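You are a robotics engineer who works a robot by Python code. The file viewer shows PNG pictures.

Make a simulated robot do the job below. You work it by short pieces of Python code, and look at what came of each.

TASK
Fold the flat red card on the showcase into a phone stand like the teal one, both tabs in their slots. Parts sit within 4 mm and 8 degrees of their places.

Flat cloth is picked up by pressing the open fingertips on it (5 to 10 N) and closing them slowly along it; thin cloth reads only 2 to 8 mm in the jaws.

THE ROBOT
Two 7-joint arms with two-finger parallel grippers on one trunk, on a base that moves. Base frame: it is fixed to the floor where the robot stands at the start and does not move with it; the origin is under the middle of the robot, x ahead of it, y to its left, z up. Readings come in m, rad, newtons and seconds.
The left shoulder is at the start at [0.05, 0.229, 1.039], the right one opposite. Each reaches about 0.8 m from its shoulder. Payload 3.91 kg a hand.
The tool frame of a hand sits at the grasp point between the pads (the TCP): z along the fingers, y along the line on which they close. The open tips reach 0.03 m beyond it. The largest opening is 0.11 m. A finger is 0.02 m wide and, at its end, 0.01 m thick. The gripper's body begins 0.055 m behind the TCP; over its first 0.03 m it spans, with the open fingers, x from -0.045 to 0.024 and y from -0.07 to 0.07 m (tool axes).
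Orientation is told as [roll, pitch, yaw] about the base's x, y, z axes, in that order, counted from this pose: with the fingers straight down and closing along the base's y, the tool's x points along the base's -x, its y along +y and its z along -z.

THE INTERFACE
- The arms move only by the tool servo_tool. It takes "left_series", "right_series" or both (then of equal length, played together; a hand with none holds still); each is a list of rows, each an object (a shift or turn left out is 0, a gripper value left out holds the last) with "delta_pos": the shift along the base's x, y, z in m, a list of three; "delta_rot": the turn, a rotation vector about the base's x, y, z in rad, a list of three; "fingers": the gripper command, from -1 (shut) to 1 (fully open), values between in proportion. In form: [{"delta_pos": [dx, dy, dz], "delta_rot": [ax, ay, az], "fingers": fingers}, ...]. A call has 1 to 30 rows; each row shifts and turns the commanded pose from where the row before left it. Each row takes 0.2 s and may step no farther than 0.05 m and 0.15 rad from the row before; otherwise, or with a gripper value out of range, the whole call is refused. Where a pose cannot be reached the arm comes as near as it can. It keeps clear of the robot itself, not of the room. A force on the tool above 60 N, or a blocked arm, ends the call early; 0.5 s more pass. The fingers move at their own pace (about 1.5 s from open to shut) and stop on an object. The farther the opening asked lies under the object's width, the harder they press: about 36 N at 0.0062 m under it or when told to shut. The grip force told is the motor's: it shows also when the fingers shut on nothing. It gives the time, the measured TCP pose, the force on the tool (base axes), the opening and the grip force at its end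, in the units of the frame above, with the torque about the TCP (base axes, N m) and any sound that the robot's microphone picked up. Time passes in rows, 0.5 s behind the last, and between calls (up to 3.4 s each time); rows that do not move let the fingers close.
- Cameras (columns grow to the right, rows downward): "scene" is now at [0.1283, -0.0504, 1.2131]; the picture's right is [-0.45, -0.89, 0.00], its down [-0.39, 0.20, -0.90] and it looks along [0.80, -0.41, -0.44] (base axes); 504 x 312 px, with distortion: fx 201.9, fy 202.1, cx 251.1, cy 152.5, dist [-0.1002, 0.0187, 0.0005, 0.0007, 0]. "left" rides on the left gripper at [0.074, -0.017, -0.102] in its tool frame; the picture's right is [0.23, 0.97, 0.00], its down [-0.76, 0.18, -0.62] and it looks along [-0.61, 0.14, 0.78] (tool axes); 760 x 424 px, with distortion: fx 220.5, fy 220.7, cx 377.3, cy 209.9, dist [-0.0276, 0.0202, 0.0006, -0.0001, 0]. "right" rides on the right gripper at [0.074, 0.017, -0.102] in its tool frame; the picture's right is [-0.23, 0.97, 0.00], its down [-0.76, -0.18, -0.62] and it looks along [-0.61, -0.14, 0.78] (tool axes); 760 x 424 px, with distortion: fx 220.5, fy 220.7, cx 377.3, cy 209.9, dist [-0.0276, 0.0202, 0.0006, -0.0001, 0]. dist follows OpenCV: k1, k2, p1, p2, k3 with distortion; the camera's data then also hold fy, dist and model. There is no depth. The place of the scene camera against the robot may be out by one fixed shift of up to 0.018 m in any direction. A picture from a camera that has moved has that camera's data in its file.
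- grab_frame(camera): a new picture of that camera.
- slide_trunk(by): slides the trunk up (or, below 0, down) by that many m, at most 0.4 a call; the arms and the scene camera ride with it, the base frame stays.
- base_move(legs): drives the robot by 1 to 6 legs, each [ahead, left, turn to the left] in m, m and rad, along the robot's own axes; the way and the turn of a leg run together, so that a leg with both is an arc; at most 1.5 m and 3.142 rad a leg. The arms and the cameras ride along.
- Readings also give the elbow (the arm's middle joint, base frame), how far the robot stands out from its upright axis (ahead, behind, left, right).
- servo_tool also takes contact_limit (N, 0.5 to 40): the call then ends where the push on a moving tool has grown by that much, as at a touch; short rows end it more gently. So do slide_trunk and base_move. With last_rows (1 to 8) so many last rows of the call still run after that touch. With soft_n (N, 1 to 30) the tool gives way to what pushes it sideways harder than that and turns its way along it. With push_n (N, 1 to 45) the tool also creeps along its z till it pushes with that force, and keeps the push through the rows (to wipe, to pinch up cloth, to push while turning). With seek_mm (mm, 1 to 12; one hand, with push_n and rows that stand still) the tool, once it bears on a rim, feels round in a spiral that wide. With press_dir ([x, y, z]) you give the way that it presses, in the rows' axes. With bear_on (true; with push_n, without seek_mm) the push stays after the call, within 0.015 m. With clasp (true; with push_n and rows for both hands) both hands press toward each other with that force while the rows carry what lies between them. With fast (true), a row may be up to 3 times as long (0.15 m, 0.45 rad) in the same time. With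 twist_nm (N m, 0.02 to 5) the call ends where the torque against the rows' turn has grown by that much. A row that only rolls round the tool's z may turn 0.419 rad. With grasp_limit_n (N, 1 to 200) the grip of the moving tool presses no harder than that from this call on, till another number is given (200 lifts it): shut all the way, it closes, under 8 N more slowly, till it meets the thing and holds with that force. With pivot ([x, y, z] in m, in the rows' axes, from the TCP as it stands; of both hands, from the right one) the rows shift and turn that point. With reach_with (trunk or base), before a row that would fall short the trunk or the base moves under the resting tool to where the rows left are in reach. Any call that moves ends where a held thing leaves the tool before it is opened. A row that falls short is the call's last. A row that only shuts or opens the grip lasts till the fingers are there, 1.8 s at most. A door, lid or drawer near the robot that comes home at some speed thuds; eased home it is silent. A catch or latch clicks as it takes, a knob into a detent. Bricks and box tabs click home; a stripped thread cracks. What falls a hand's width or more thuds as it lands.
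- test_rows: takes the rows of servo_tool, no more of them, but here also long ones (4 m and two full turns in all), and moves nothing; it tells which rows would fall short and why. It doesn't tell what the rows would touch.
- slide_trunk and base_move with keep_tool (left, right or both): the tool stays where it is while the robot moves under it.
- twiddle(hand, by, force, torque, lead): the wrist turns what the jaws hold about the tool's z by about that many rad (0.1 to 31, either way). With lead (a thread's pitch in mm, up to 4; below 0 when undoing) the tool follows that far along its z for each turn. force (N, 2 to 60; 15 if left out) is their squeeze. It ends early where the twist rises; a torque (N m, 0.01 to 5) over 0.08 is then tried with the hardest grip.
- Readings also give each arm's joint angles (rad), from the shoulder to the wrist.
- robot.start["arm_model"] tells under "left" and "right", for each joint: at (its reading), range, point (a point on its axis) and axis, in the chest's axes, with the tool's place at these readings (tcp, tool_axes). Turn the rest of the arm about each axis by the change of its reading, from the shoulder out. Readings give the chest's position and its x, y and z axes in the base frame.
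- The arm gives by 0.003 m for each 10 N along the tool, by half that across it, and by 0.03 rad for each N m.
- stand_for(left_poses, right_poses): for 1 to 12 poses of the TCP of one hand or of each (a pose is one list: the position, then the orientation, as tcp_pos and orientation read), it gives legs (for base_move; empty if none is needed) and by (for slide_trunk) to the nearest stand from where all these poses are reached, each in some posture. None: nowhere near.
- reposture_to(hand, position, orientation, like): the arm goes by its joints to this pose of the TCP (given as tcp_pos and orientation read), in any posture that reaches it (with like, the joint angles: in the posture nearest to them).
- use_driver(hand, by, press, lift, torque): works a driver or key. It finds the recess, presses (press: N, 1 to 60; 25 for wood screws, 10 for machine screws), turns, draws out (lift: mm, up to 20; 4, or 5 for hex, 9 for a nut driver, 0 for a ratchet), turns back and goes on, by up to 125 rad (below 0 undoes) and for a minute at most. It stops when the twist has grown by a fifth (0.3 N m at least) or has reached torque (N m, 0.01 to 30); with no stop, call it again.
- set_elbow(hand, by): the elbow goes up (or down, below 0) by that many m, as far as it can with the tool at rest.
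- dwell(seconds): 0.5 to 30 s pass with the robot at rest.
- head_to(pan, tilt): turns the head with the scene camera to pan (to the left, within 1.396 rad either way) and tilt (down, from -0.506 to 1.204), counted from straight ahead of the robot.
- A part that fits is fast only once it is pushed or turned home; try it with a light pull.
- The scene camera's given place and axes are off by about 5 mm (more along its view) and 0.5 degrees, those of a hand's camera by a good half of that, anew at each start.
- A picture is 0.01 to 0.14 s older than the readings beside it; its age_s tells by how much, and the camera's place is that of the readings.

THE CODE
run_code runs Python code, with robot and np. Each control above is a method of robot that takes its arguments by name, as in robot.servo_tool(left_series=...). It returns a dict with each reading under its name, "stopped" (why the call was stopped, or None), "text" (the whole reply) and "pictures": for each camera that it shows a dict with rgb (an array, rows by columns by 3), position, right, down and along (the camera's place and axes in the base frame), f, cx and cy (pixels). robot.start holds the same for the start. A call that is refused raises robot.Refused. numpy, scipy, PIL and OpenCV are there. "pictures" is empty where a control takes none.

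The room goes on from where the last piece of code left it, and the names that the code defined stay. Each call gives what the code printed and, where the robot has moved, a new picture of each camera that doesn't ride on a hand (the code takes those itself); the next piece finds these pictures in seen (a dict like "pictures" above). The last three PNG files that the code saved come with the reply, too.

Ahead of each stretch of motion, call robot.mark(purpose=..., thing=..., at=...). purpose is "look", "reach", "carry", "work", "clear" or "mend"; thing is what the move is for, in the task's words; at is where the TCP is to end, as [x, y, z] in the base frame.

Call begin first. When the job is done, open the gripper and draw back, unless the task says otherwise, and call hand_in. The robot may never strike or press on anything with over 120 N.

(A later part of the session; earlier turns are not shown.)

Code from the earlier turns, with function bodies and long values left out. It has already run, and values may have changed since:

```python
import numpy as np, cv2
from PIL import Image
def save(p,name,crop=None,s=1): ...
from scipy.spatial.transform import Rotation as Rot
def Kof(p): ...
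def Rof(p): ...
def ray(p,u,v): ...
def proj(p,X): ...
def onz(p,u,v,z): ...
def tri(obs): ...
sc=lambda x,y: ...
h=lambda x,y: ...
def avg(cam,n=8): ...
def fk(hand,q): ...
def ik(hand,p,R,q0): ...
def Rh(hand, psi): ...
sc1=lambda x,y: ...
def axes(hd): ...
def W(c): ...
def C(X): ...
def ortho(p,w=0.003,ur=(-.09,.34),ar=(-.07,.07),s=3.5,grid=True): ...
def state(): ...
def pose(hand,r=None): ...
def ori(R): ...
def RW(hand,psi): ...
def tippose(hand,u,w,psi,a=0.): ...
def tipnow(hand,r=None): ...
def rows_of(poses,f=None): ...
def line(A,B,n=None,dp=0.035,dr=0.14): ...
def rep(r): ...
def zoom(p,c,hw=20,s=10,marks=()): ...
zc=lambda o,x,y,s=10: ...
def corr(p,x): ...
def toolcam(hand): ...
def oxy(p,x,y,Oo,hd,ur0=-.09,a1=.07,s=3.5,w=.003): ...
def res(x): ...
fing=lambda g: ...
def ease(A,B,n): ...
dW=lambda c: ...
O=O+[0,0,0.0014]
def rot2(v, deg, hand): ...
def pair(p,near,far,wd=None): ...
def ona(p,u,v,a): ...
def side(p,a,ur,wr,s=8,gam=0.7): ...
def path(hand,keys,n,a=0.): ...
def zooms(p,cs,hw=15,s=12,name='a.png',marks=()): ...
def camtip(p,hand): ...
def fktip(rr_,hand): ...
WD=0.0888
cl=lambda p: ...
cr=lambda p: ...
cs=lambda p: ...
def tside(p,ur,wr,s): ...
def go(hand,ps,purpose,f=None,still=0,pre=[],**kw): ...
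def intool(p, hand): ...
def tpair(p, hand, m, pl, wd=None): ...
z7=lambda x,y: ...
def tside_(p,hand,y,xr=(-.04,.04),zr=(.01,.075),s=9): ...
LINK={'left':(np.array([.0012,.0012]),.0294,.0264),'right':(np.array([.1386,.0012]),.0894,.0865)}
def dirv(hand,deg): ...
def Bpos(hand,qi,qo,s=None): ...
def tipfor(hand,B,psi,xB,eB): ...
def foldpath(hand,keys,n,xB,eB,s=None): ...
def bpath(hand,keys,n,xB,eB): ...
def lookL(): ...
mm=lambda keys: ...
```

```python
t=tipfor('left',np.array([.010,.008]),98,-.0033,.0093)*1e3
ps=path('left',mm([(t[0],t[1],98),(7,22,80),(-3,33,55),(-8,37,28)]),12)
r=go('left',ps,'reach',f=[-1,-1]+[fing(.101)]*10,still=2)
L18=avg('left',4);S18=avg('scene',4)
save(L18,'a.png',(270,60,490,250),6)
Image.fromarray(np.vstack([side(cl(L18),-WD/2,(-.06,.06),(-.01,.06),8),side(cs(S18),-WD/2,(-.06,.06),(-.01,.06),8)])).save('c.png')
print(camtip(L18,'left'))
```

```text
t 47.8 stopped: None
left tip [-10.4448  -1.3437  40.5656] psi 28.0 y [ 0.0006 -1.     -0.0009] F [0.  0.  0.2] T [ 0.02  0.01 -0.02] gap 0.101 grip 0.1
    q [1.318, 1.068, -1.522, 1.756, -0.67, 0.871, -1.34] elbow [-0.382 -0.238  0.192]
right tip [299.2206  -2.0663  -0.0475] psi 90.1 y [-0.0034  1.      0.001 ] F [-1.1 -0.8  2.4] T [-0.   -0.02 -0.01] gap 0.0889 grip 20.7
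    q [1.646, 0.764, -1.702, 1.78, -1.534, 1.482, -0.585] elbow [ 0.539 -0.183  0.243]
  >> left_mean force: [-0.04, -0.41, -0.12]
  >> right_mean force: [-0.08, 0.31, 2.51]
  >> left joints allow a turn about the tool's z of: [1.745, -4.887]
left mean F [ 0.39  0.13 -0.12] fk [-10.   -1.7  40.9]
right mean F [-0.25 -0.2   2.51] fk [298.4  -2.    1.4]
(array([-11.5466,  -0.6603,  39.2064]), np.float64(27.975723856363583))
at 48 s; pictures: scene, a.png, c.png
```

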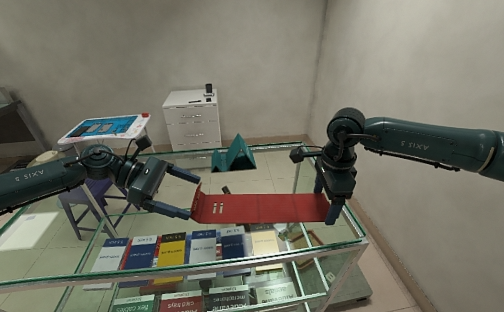

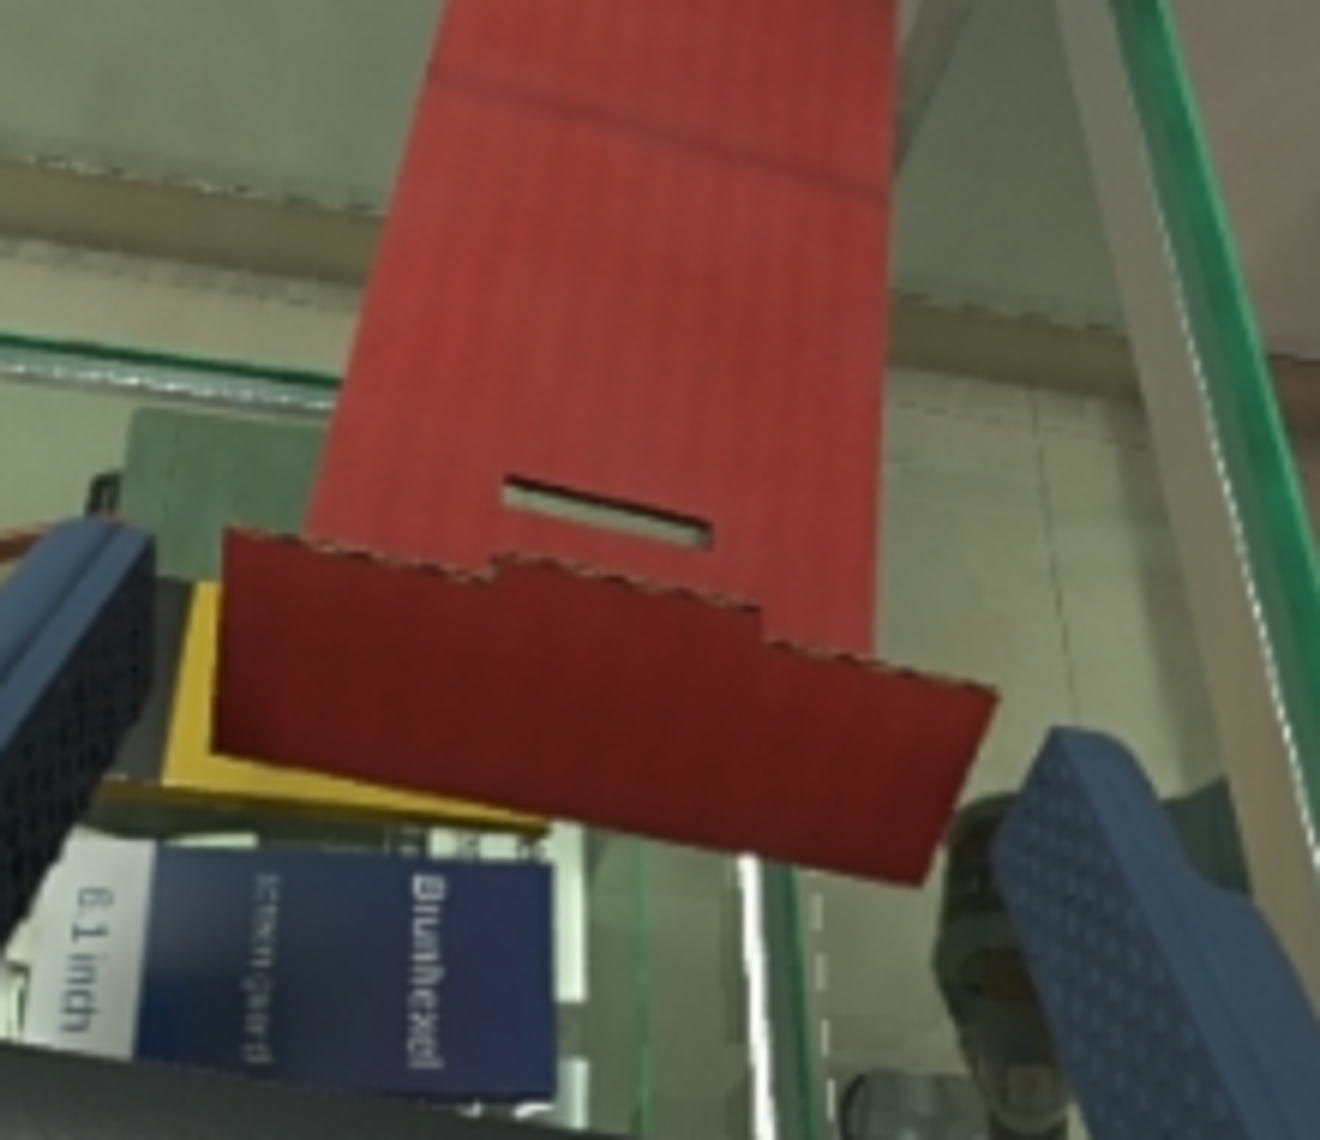

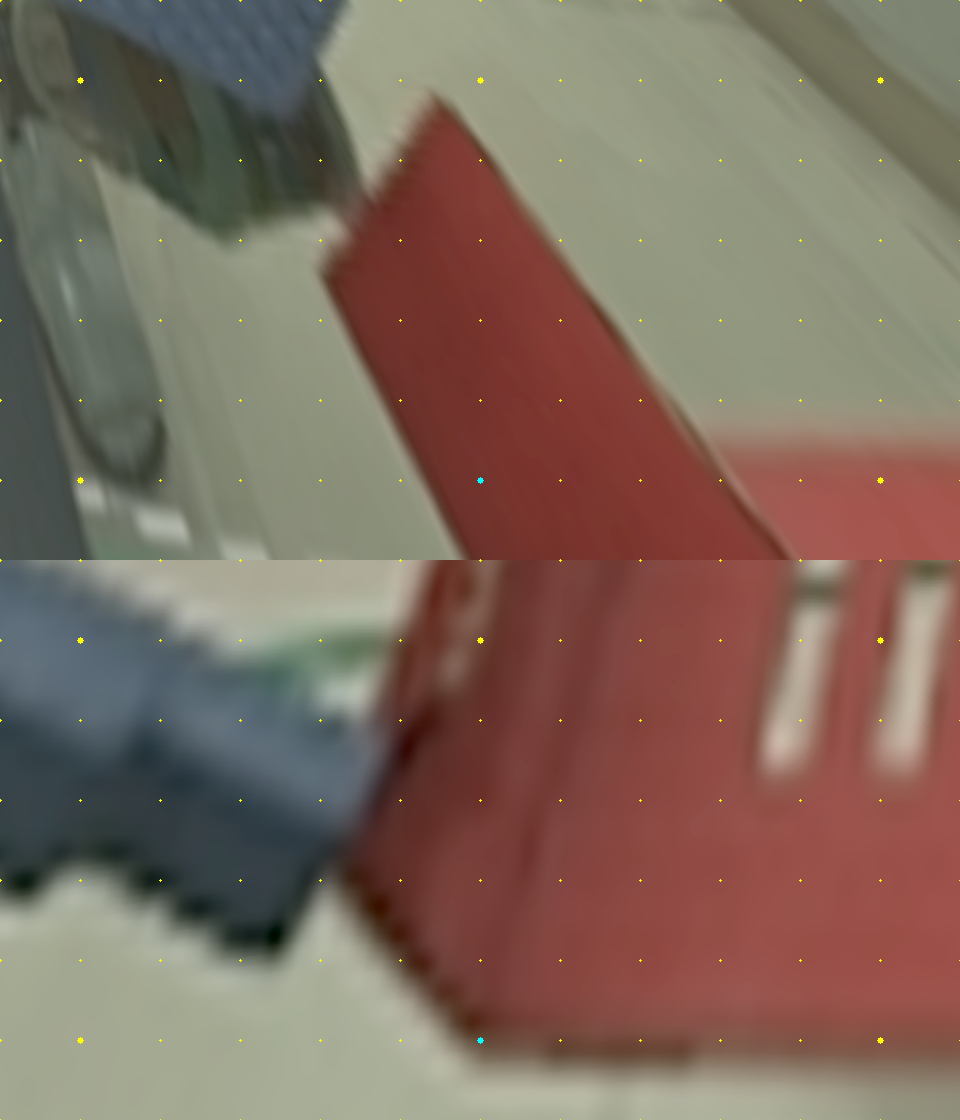

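```python
z6=lambda x,y:zc((270,60),x,y,6)
print('end outer',pair(cl(L18),z6(999,695),z6(225,530)),tpair(L18,'left',z6(225,530),z6(999,695)))
print('c1 outer',pair(cl(L18),z6(922,886),z6(211,753)),tpair(L18,'left',z6(211,753),z6(922,886)))
print('c3',pair(cl(L18),z6(890,205),z6(427,68)))
print('slot2 right top',C(onz(cl(L18),*z6(713,520),O[2]+.0024)),C(onz(cl(L18),*z6(505,472),O[2]+.0024)))
ps=path('left',mm([(-10.6,40.2,28),(-13,39,10)]),3)+path('left',mm([(-13,39,10),(10,38,70),(26,10,130)]),20)[1:]
print(robot.test_rows(left_series=rows_of(ps))['text'])
Image.fromarray(np.vstack([side(cs(S18),a,(-.30,.05),(-.02,.2),3) for a in (-.03,-.06)])).save('b.png')
Image.fromarray(np.hstack([side(cs(S18),a,(.18,.38),(-.02,.28),3.5) for a in (0,-.055)])).save('c.png')
```

```text
end outer (array([-4.0899, -0.7159, 46.4399]), array([-0. ,  0.1,  0. , -0.1])) (array([9.8916, 0.0642, 3.1797]), array([ 0. , -0.1, -0. ,  0.1]))
c1 outer (array([-19.1269,  -0.8356,  23.9212]), array([-0. ,  0.2,  0. , -0.2])) (array([-17.0469,   0.1946,   0.4642]), array([ 0. , -0.2, -0. ,  0.2]))
c3 (array([134.4266,  -0.7886,   3.3256]), array([ 0.3, -1. , -0.2,  0.9]))
slot2 right top [ 0.0499 -0.0174  0.0024] [0.05   0.0164 0.0024]
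every row is in reach
at 48 s; pictures: scene, b.png, c.png
```

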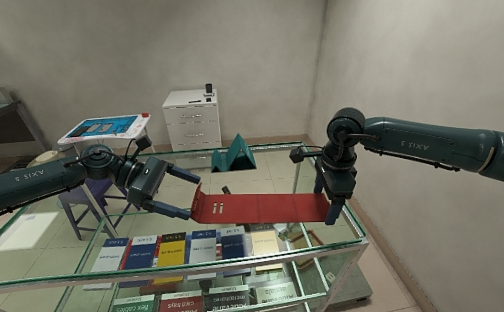

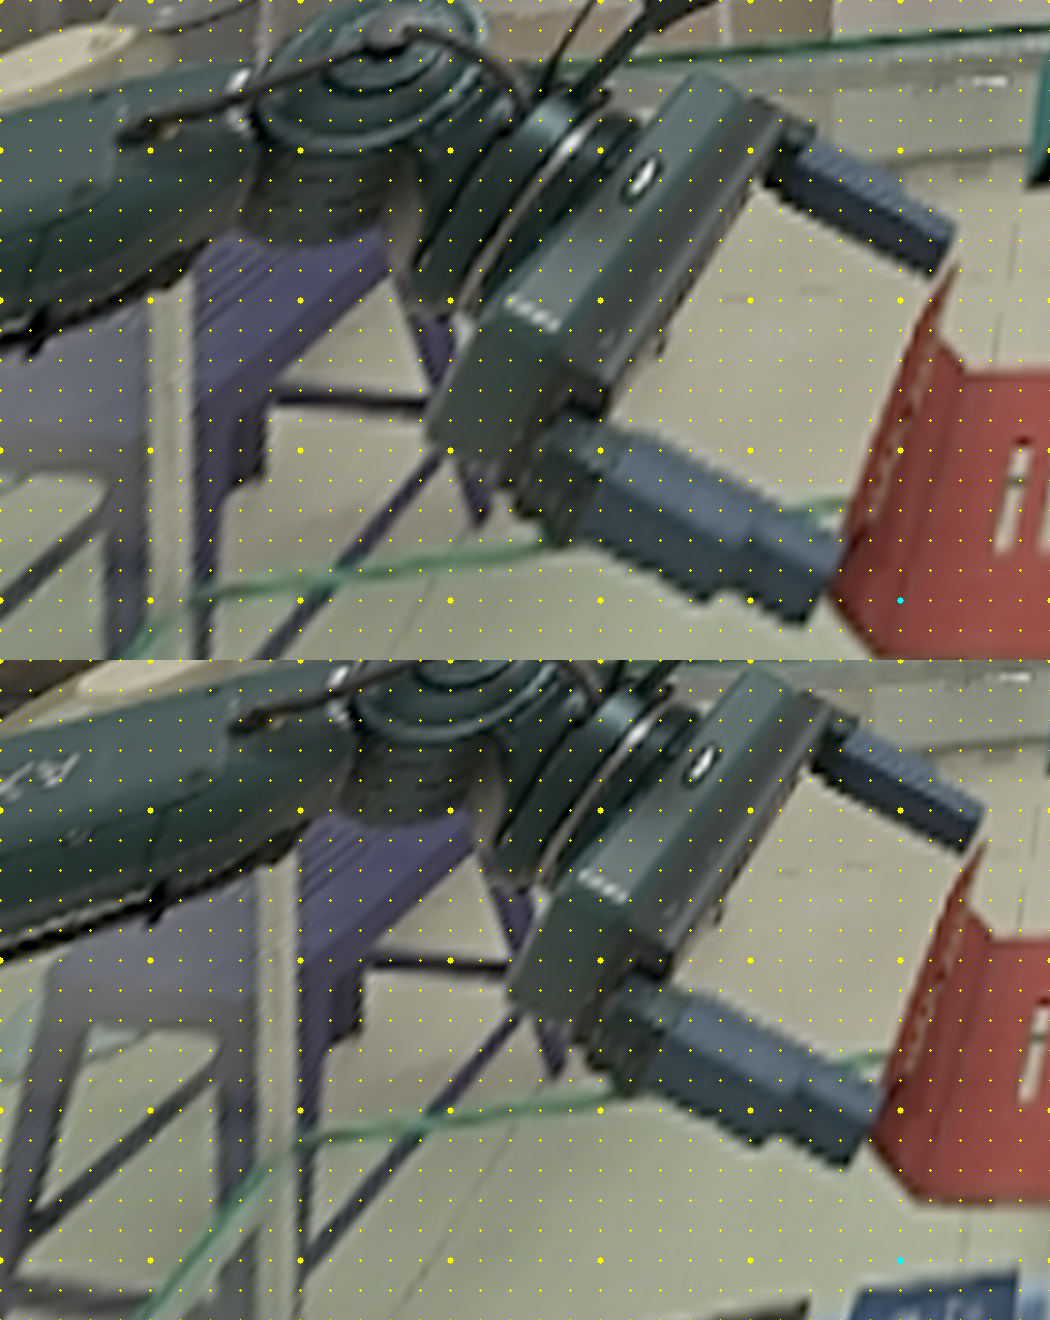

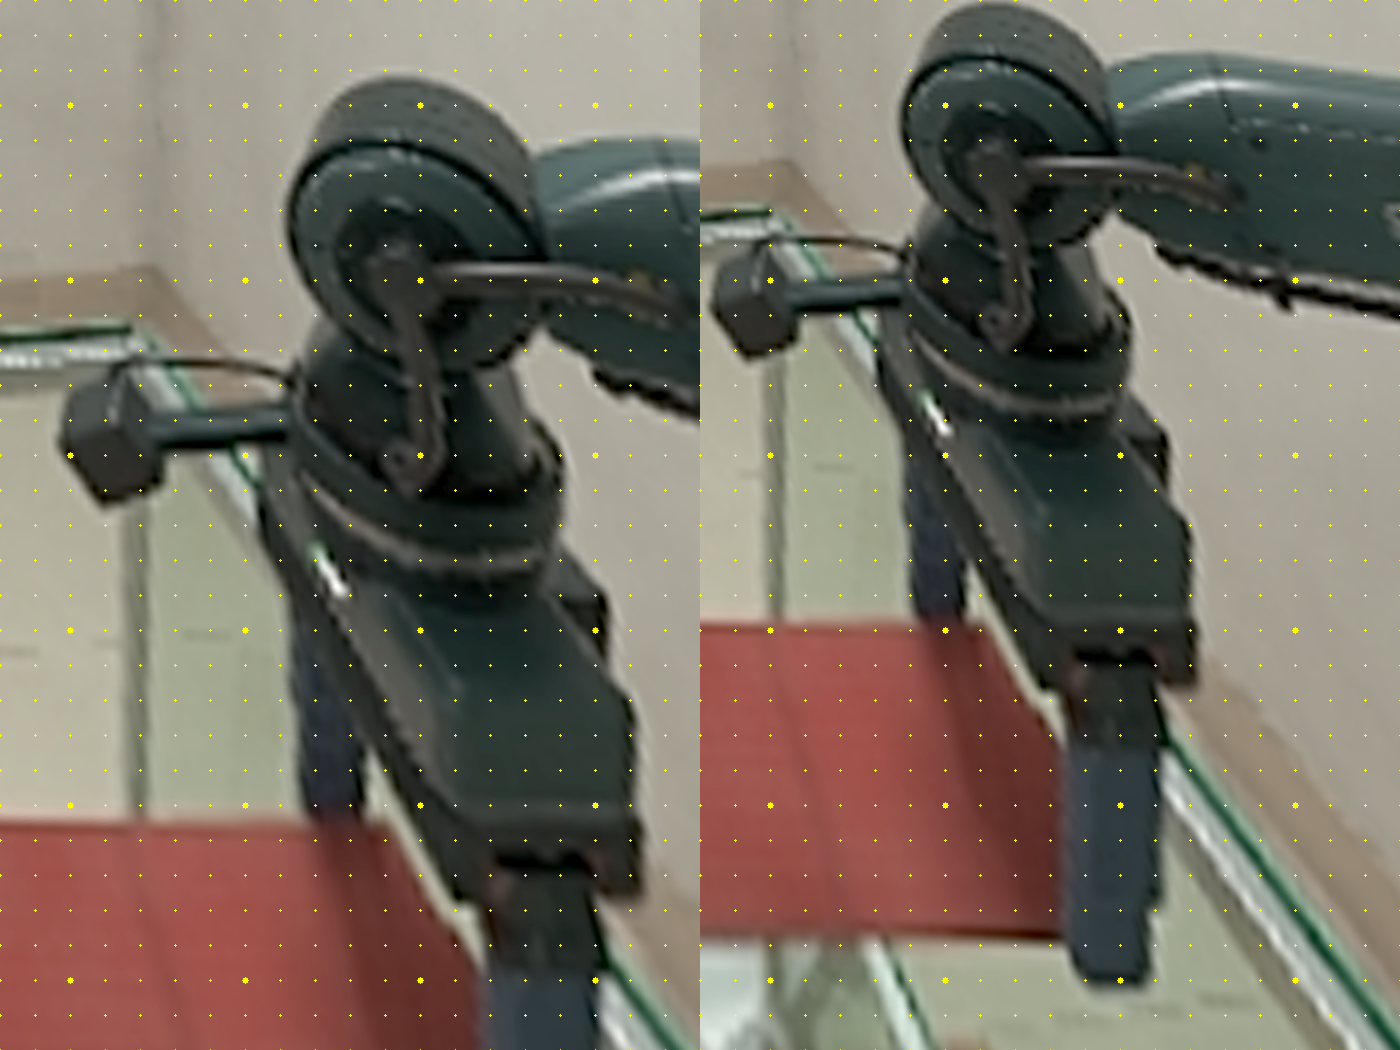

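```python
r=go('left',path('left',mm([(-10.7,40.2,28),(-6.4,39.2,12)]),3),'reach',f=fing(.095),still=2)
L19=avg('left',4)
save(L19,'a.png',(270,60,490,250),6);print(camtip(L19,'left'))
```

```text
t 48.9 stopped: None
left tip [-5.4083 -0.1995 38.3542] psi 11.7 y [ 0.0022 -1.     -0.0061] F [ 0.4 -0.  -0.9] T [ 0.   -0.01 -0.03] gap 0.0946 grip 0.1
    q [1.086, 1.044, -1.396, 1.658, -0.349, 0.902, -1.702] elbow [-0.381 -0.245  0.154]
right tip [299.2206  -2.0663  -0.0475] psi 90.1 y [-0.0034  1.      0.001 ] F [-0.3 -0.1  2.3] T [-0.02 -0.04  0.02] gap 0.0889 grip 20.7
    q [1.644, 0.764, -1.703, 1.78, -1.536, 1.48, -0.585] elbow [ 0.539 -0.183  0.243]
  >> left_mean force: [-0.07, -0.18, 0.37]
  >> right_mean force: [-0.78, 0.1, 3.07]
  >> left joints allow a turn about the tool's z of: [1.745, -5.236]
left mean F [0.19 0.01 0.37] fk [-5.9 -0.7 38.5]
right mean F [ 0.23 -0.75  3.07] fk [298.2  -2.4   0.5]
(array([-7.4667,  0.6573, 39.0187]), np.float64(11.65132299301079))
at 49 s; pictures: scene, a.png
```

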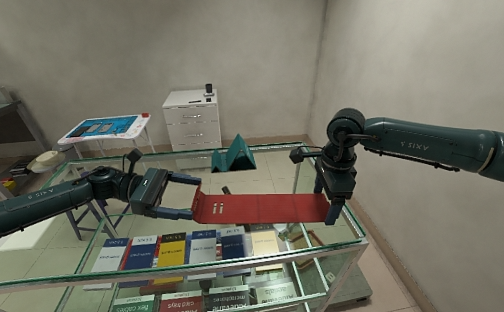

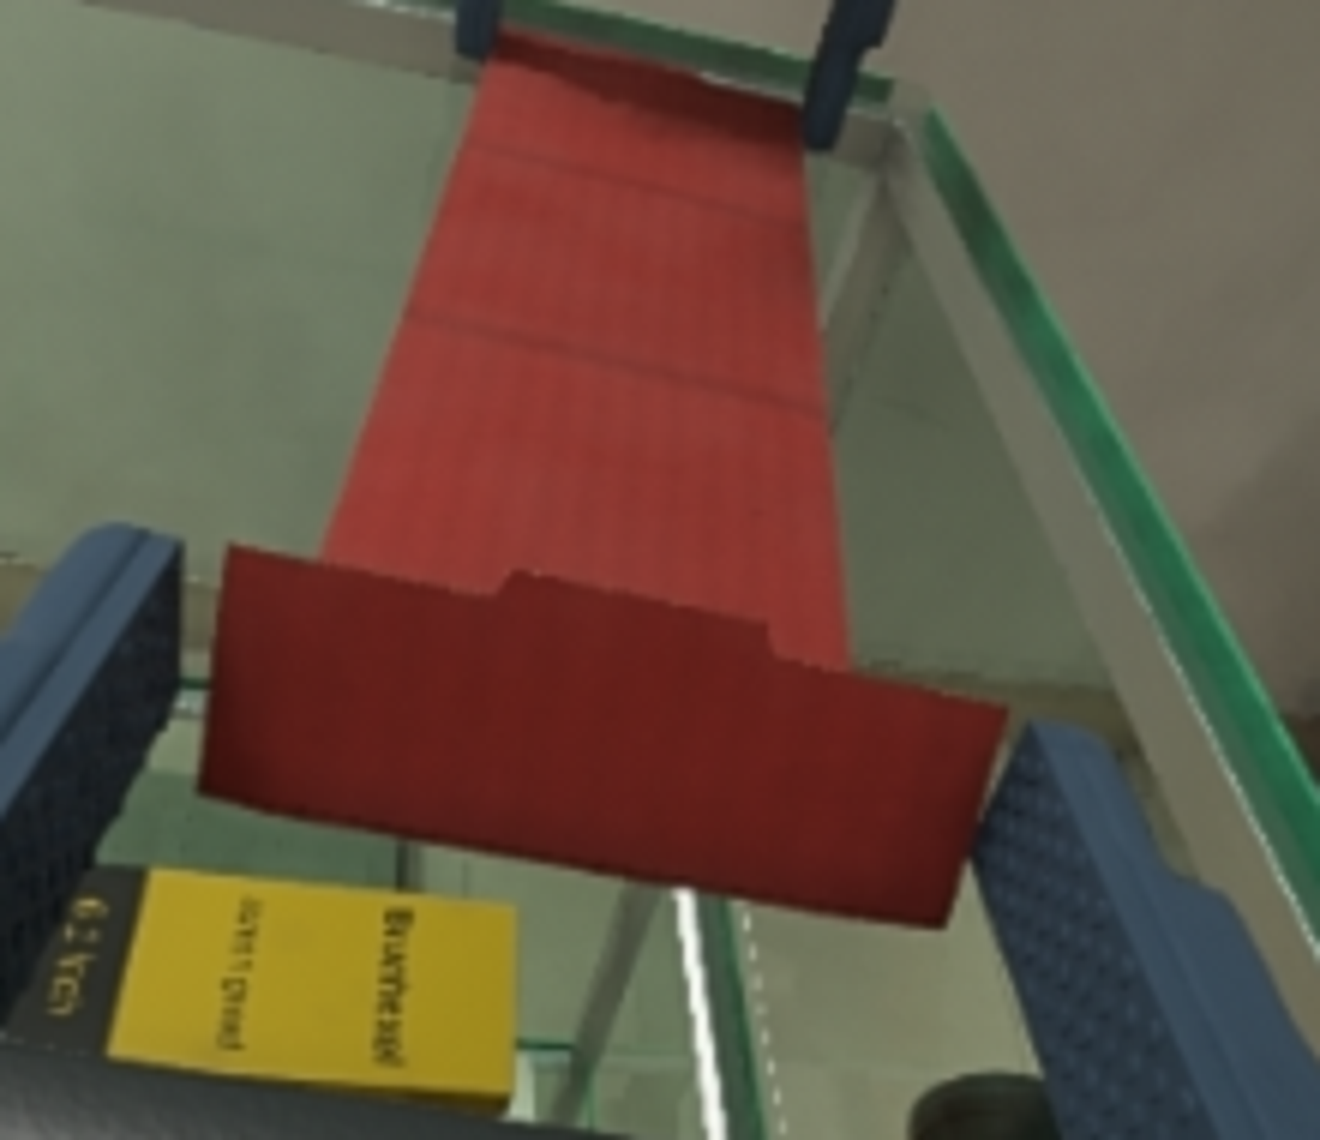

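```python
print('end outer',tpair(L19,'left',z6(229,543),z6(1009,709)))
print('c1 outer',tpair(L19,'left',z6(198,790),z6(947,925)))
print('tab outer',tpair(L19,'left',z6(512,569),z6(767,623),.0285))
print('finger +x',tpair(L19,'left',z6(183,540),z6(1030,719),.0950),'-x',tpair(L19,'left',z6(179,695),z6(971,850),.0950))
```

```text
end outer (array([9.4985, 0.9962, 1.0696]), array([ 0., -0., -0.,  0.]))
c1 outer (array([-15.5187,   1.0896,  -9.0892]), array([ 0.1, -0.3, -0.1,  0.3]))
tab outer (array([13.5269,  0.6013,  0.8933]), array([ 0. , -0.1, -0. ,  0.1]))
finger +x (array([ 9.8128, -0.1436, -1.0081]), array([ 0. , -0.1, -0. ,  0.1])) -x (array([-8.7272, -0.0144, -1.6761]), array([-0.,  0.,  0., -0.]))
at 49 s; pictures: none, as the robot has not moved
```

```python
LINK['left']=(np.array([.0005,.0012]),.0294,.0264)
print(Bpos('left',53,70.8))
ps=foldpath('left',[(53,70.8,11.7),(82,97,66.9),(109,120,116.9)],18,.00905,-.0022)
ps=[(p+np.array([0,0,-.002])*min(1,i/8),R) for i,(p,R) in enumerate(ps)]
robot.mark(purpose='reach',thing='red card',at=[float(x) for x in pose('left')[0]])
r=rep(robot.servo_tool(left_series=[{'delta_pos':dW([0,-.0009,0])},{'fingers':-1}],grasp_limit_n=34))
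if r['left_finger_gap']>.085:
    r=go('left',ps,'work',still=3)
    L20=lookL()
```

```text
[-0.0025  0.0466]
t 50.0 stopped: None
left tip [-6.1435 -2.7193 38.7542] psi 11.7 y [ 0.0022 -1.     -0.0061] F [0.3 0.1 0.8] T [-0.05  0.02 -0.03] gap 0.0886 grip 35.8
    q [1.086, 1.049, -1.396, 1.665, -0.351, 0.899, -1.7] elbow [-0.384 -0.246  0.155]
right tip [299.2206  -2.0663  -0.0475] psi 90.1 y [-0.0034  1.      0.001 ] F [ 0.3 -1.   2.2] T [-0.03 -0.05  0.06] gap 0.0889 grip 20.2
    q [1.644, 0.764, -1.703, 1.78, -1.536, 1.48, -0.586] elbow [ 0.539 -0.183  0.243]
  >> left joints allow a turn about the tool's z of: [1.745, -5.236]
t 54.3 stopped: None
left tip [21.1305 -1.1464 16.2291] psi 117.4 y [-0.0115 -0.9999 -0.0044] F [ 0.8 -2.3  4. ] T [-0.3  -0.   -0.31] gap 0.0886 grip 36.0
    q [1.918, 0.101, -2.089, 1.499, -1.312, 1.602, -0.311] elbow [-0.133 -0.111  0.327]
right tip [299.3528  -2.1169  -0.0475] psi 90.1 y [-0.0014  1.      0.001 ] F [0.5 0.7 3.5] T [ 0.   -0.05 -0.03] gap 0.0889 grip 20.5
    q [1.646, 0.764, -1.702, 1.778, -1.534, 1.482, -0.585] elbow [ 0.539 -0.183  0.243]
  >> left_mean force: [-1.83, -0.42, 3.4]
  >> right_mean force: [0.68, -0.23, 2.46]
  >> left joints allow a turn about the tool's z of: [2.618, -3.491]
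left mean F [ 1.13 -1.5   3.4 ] fk [21.2 -0.7 16.1]
right mean F [-0.07  0.71  2.46] fk [299.4  -1.5   0.3]
camtip (array([20.2279, -0.5554, 15.8022]), np.float64(117.37826251877239))
at 54 s; pictures: scene, a.png, b.png, c.png
```

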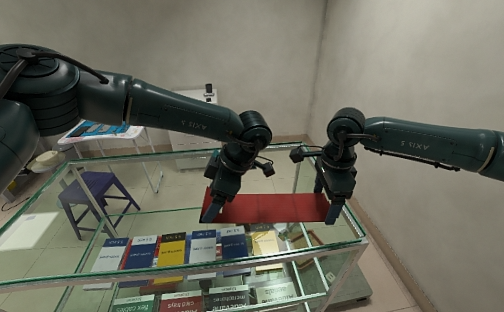

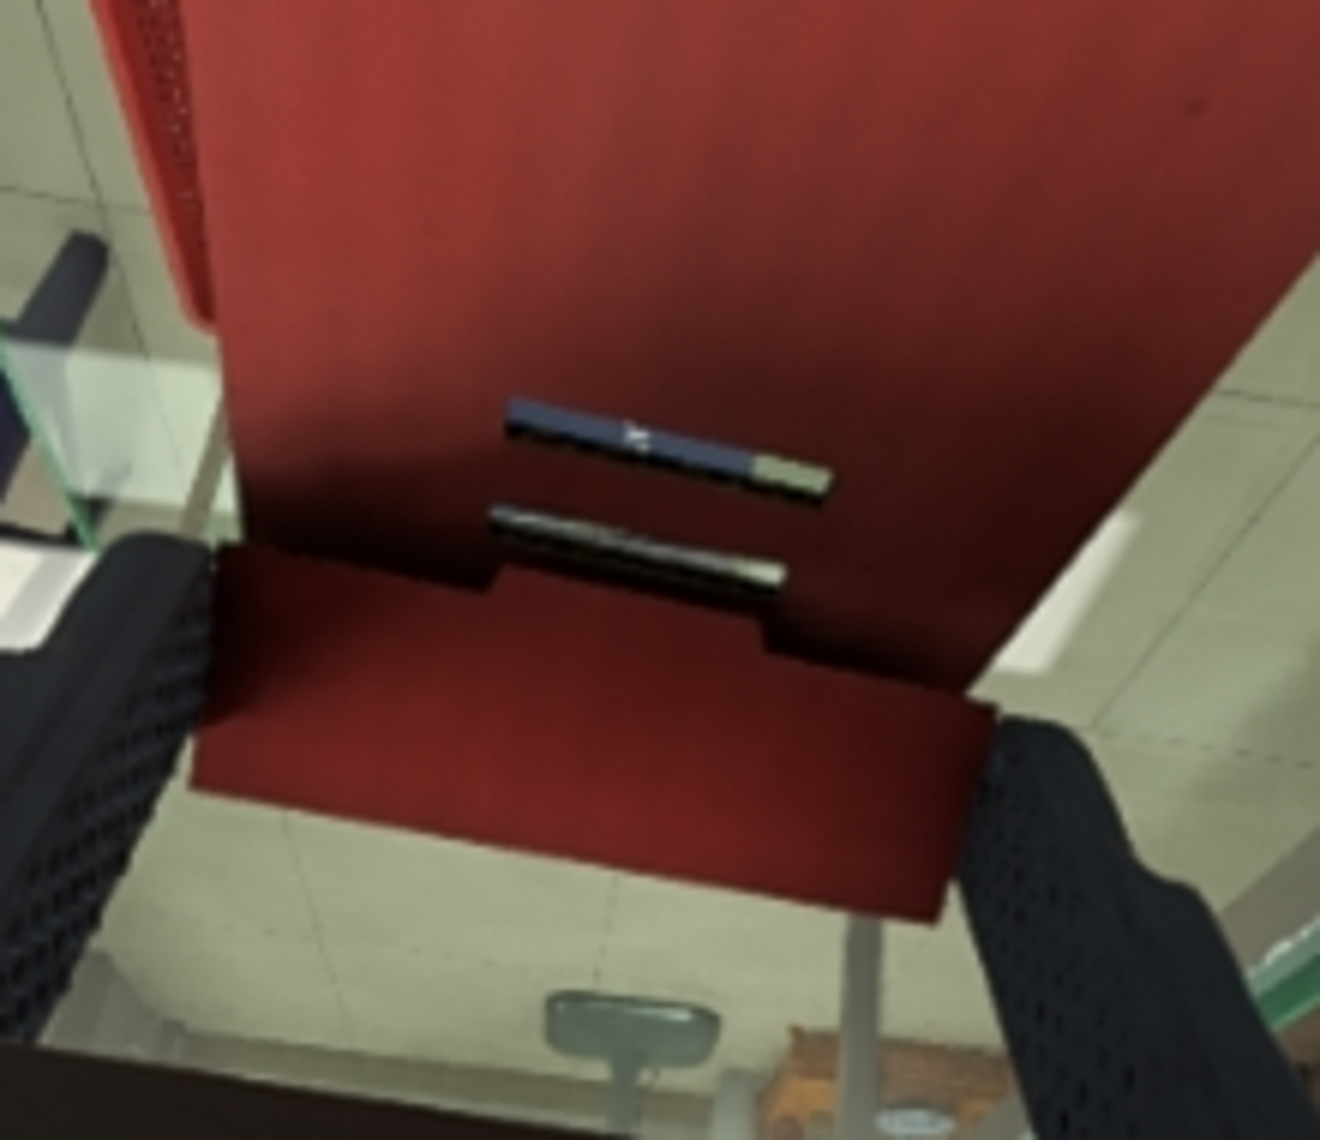

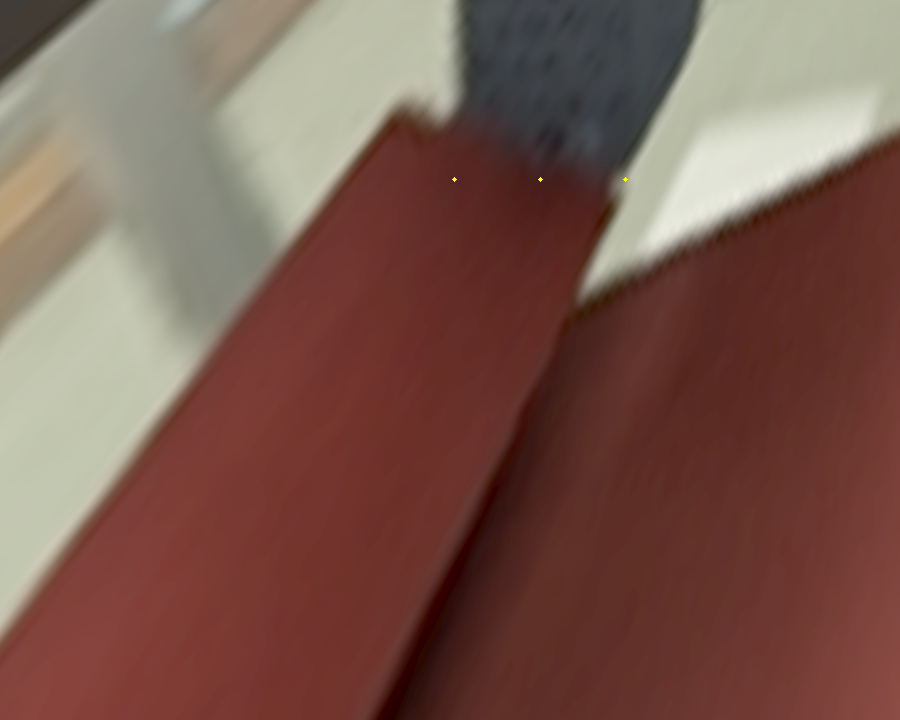

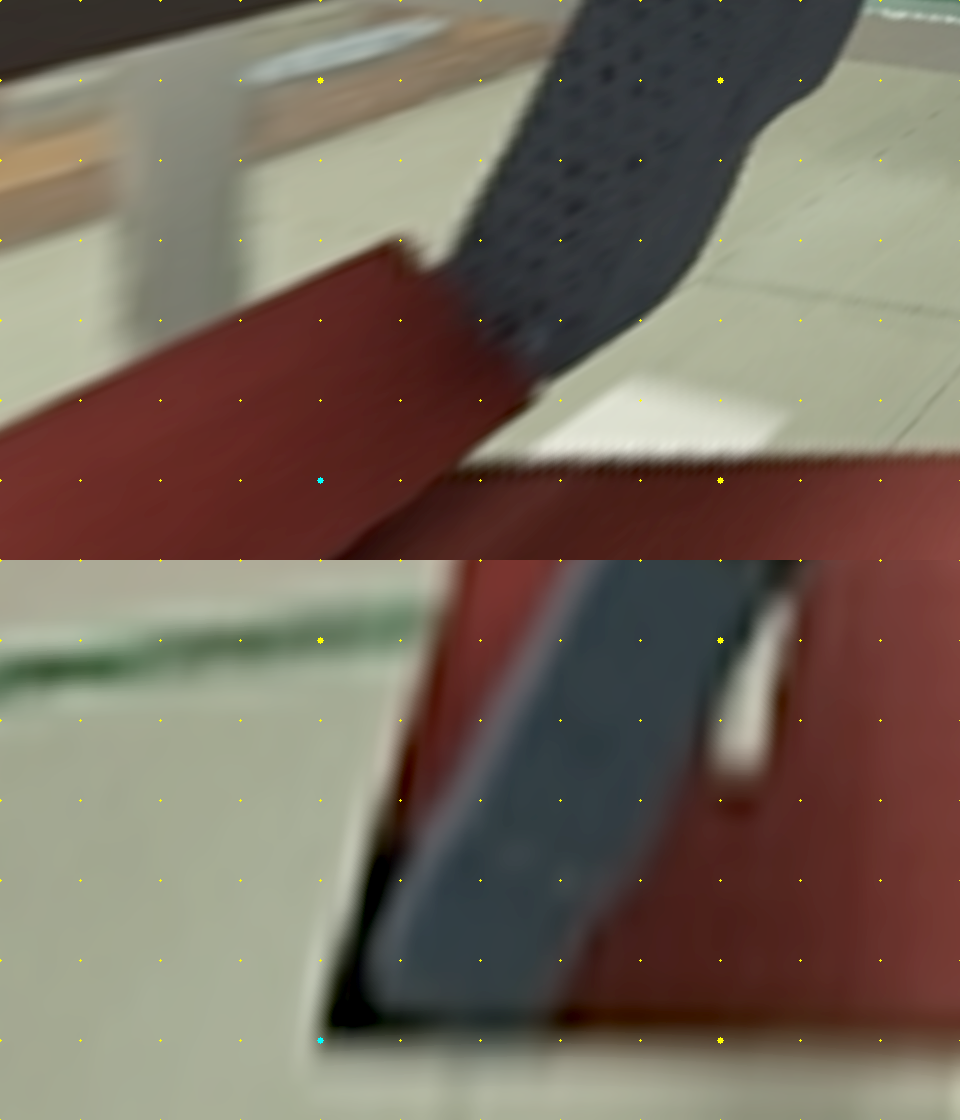

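```python
c=cl(L20)
print('end outer',pair(c,z6(1000,705),z6(217,542)),tpair(L20,'left',z6(217,542),z6(1000,705)))
print('c1 outer',pair(c,z6(939,925),z6(187,787)),tpair(L20,'left',z6(187,787),z6(939,925)))
for n,a,b in(('s1 right',(791,566),(492,503)),('s1 left',(778,601),(486,535)),('s2 right',(837,469),(509,396)),('s2 left',(822,508),(503,434))):
    print(n,C(onz(c,*z6(*a),O[2]+.0024))*1e3,C(onz(c,*z6(*b),O[2]+.0024))*1e3)
print('base edges',C(onz(c,*z6(968,692),O[2]+.0024))*1e3,C(onz(c,*z6(243,540),O[2]+.0024))*1e3)
print('tab',pair(c,z6(757,620),z6(503,566),.0280))
```

```text
end outer (array([28.1508, -0.2904, 10.4253]), array([-0. ,  0.1,  0. , -0.1])) (array([ 9.5466, -0.209 ,  1.0159]), array([ 0.1, -0.3, -0.1,  0.3]))
c1 outer (array([10.8397, -0.3253, 31.1315]), array([ 0., -0., -0.,  0.])) (array([-15.3135,  -0.0581,  -9.4077]), array([ 0. , -0.1, -0. ,  0.1]))
s1 right [ 34.3634 -17.0864   2.4   ] [33.9505 16.359   2.4   ]
s1 left [ 27.9745 -17.5045   2.4   ] [28.5057 16.5065  2.4   ]
s2 right [ 50.1086 -17.0206   2.4   ] [49.7377 16.2231  2.4   ]
s2 left [ 44.2666 -17.3892   2.4   ] [44.4998 16.264   2.4   ]
base edges [ 18.5659 -45.0167   2.4   ] [18.5573 43.9108  2.4   ]
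tab (array([33.1424, -0.0196,  9.6773]), array([-0.,  0.,  0., -0.]))
at 54 s; pictures: none, as the robot has not moved
```

```python
ps=foldpath('left',[(109,120,116.9),(116,118,121.9),(123,117.8,128.7)],6,.00905,-.0022)
ps=[(p+np.array(dW([0,-.0006,-.002]))*i/6,Rot.from_rotvec(np.array(dW([-.005,0,-.005]))*i/6).as_matrix()@R) for i,(p,R) in enumerate(ps)]
r=go('left',ps,'work',still=3)
L21=lookL()
```

```text
t 56.2 stopped: None
left tip [24.2532 -1.3932 11.5442] psi 129.0 y [-0.0098 -1.     -0.0008] F [ 1.3 -1.   9.2] T [-0.07 -0.11 -0.07] gap 0.0886 grip 35.9
    q [1.876, -0.056, -2.152, 1.365, -1.316, 1.735, -0.311] elbow [-0.086 -0.107  0.312]
right tip [299.2927  -2.087   -0.0475] psi 90.0 y [-0.0014  1.      0.002 ] F [0.2 1.7 2.1] T [-0.03 -0.05 -0.01] gap 0.0889 grip 19.9
    q [1.646, 0.764, -1.702, 1.778, -1.534, 1.482, -0.585] elbow [ 0.537 -0.184  0.245]
  >> left_mean force: [-1.57, -1.02, 9.42]
  >> right_mean force: [1.5, -0.52, 2.24]
  >> left joints allow a turn about the tool's z of: [2.618, -3.491]
  >> heard: click
left mean F [ 1.57 -1.02  9.42] fk [25.2 -1.1 10.9]
right mean F [-0.14  1.58  2.24] fk [299.5  -1.6   0.5]
camtip (array([23.9581, -1.2113, 10.6694]), np.float64(128.9501536975425))
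at 56 s; pictures: scene, a.png, b.png, c.png
```

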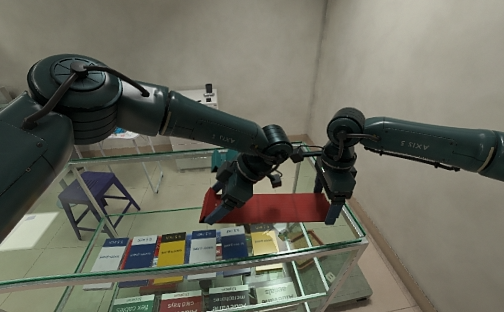

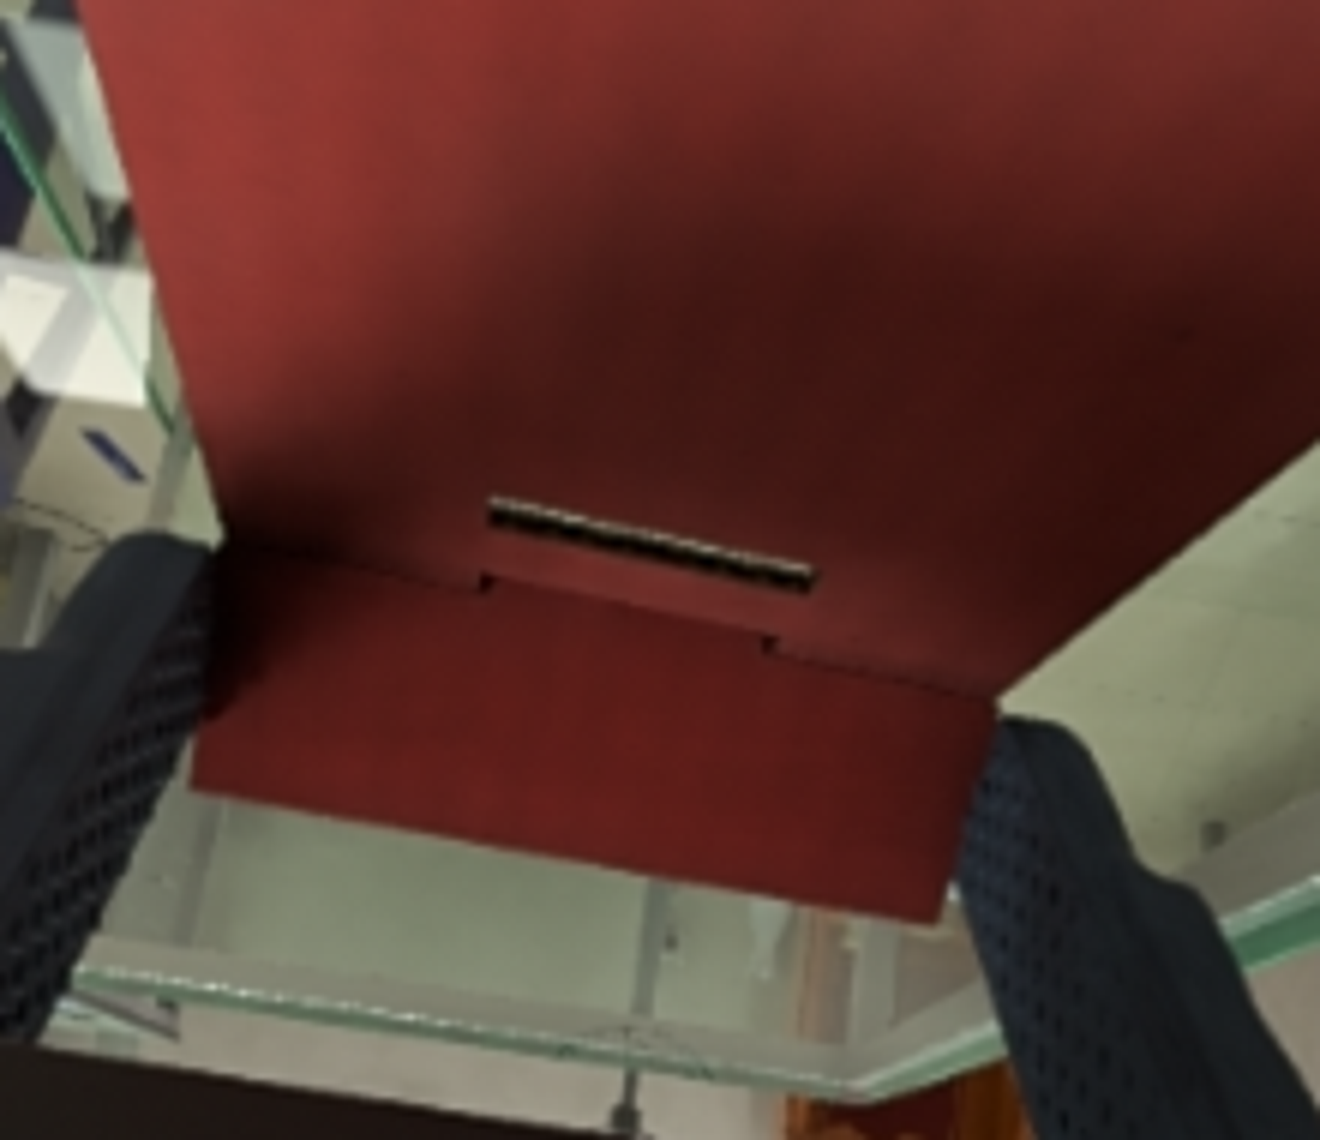

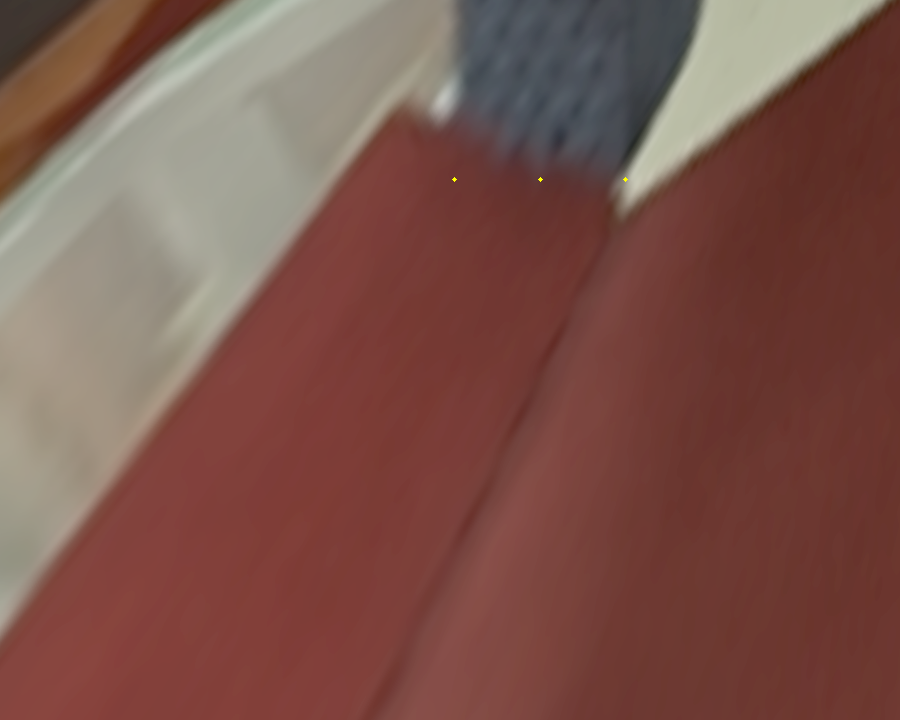

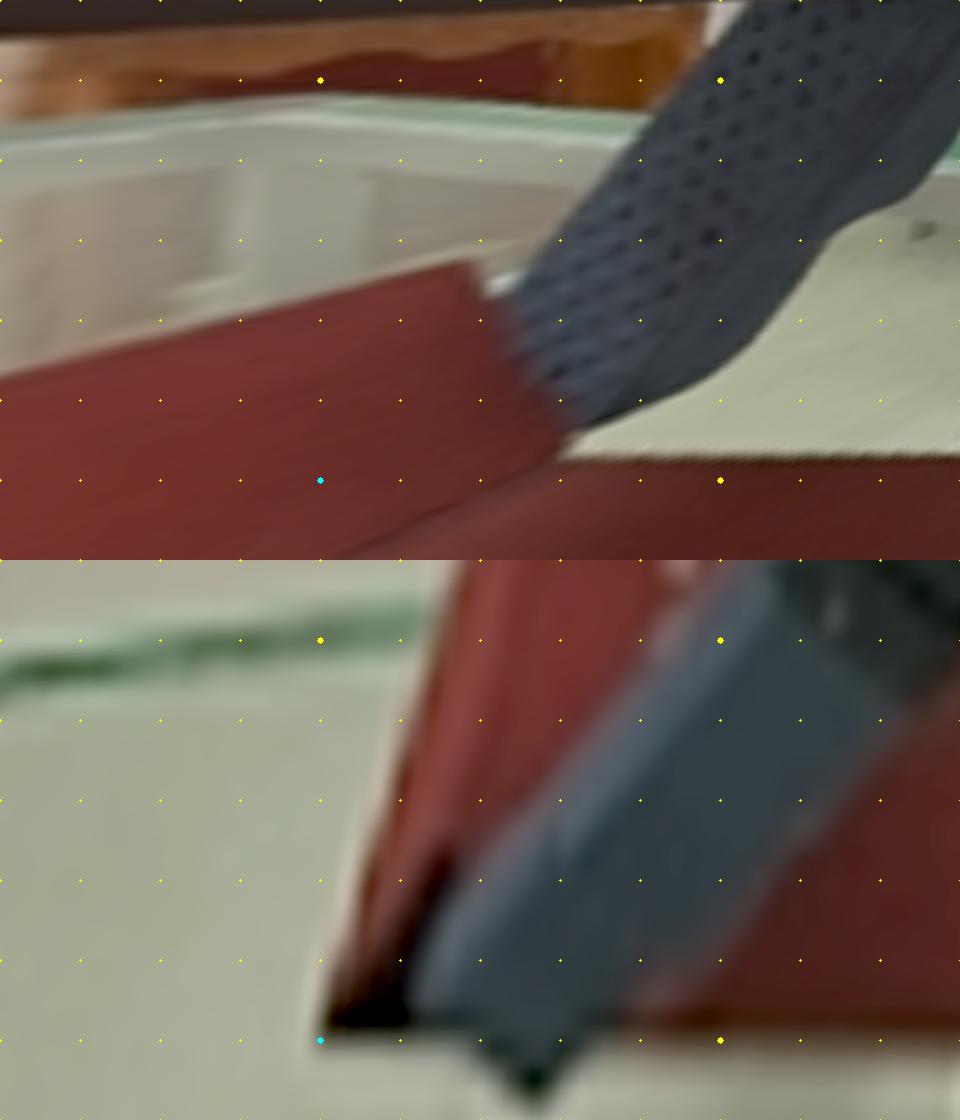

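```python
ps=path('left',mm([(23.7,11,129),(19,17,78),(13,14.3,25)]),16)
r=go('left',ps,'reach',pre=[{'delta_pos':dW([0,0,.004])},{'delta_pos':dW([0,0,.002]),'fingers':fing(.1)},{},{}],still=2)
L22=avg('left',4);S22=avg('scene',4)
save(L22,'a.png',(270,60,490,250),6);print(camtip(L22,'left'))
Image.fromarray(side(cs(S22),-WD/2-.001,(-.06,.08),(-.01,.06),8)).save('c.png')
```

```text
t 60.7 stopped: None
left tip [12.9546 -3.635  17.6023] psi 24.7 y [-0.0017 -0.9999 -0.0117] F [-0.2 -0.4 -0.1] T [-0.   -0.04  0.02] gap 0.0995 grip 0.1
    q [1.223, 1.012, -1.503, 1.735, -0.637, 0.803, -1.431] elbow [-0.374 -0.23   0.169]
right tip [299.2206  -2.0663  -0.0475] psi 90.1 y [-0.0034  1.      0.001 ] F [ 0.4 -0.1  4. ] T [-0.04 -0.07  0.03] gap 0.0889 grip 21.2
    q [1.646, 0.764, -1.702, 1.78, -1.534, 1.482, -0.585] elbow [ 0.538 -0.182  0.248]
  >> left_mean force: [-0.07, -0.32, 0.54]
  >> right_mean force: [-0.46, 0.03, 3.06]
  >> left joints allow a turn about the tool's z of: [1.745, -5.061]
left mean F [0.32 0.07 0.54] fk [14.  -2.6 16.4]
right mean F [ 0.16 -0.43  3.06] fk [298.9  -1.8   0.5]
(array([12.9247, -1.9597, 16.6491]), np.float64(24.686342538025727))
at 61 s; pictures: scene, a.png, c.png
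```

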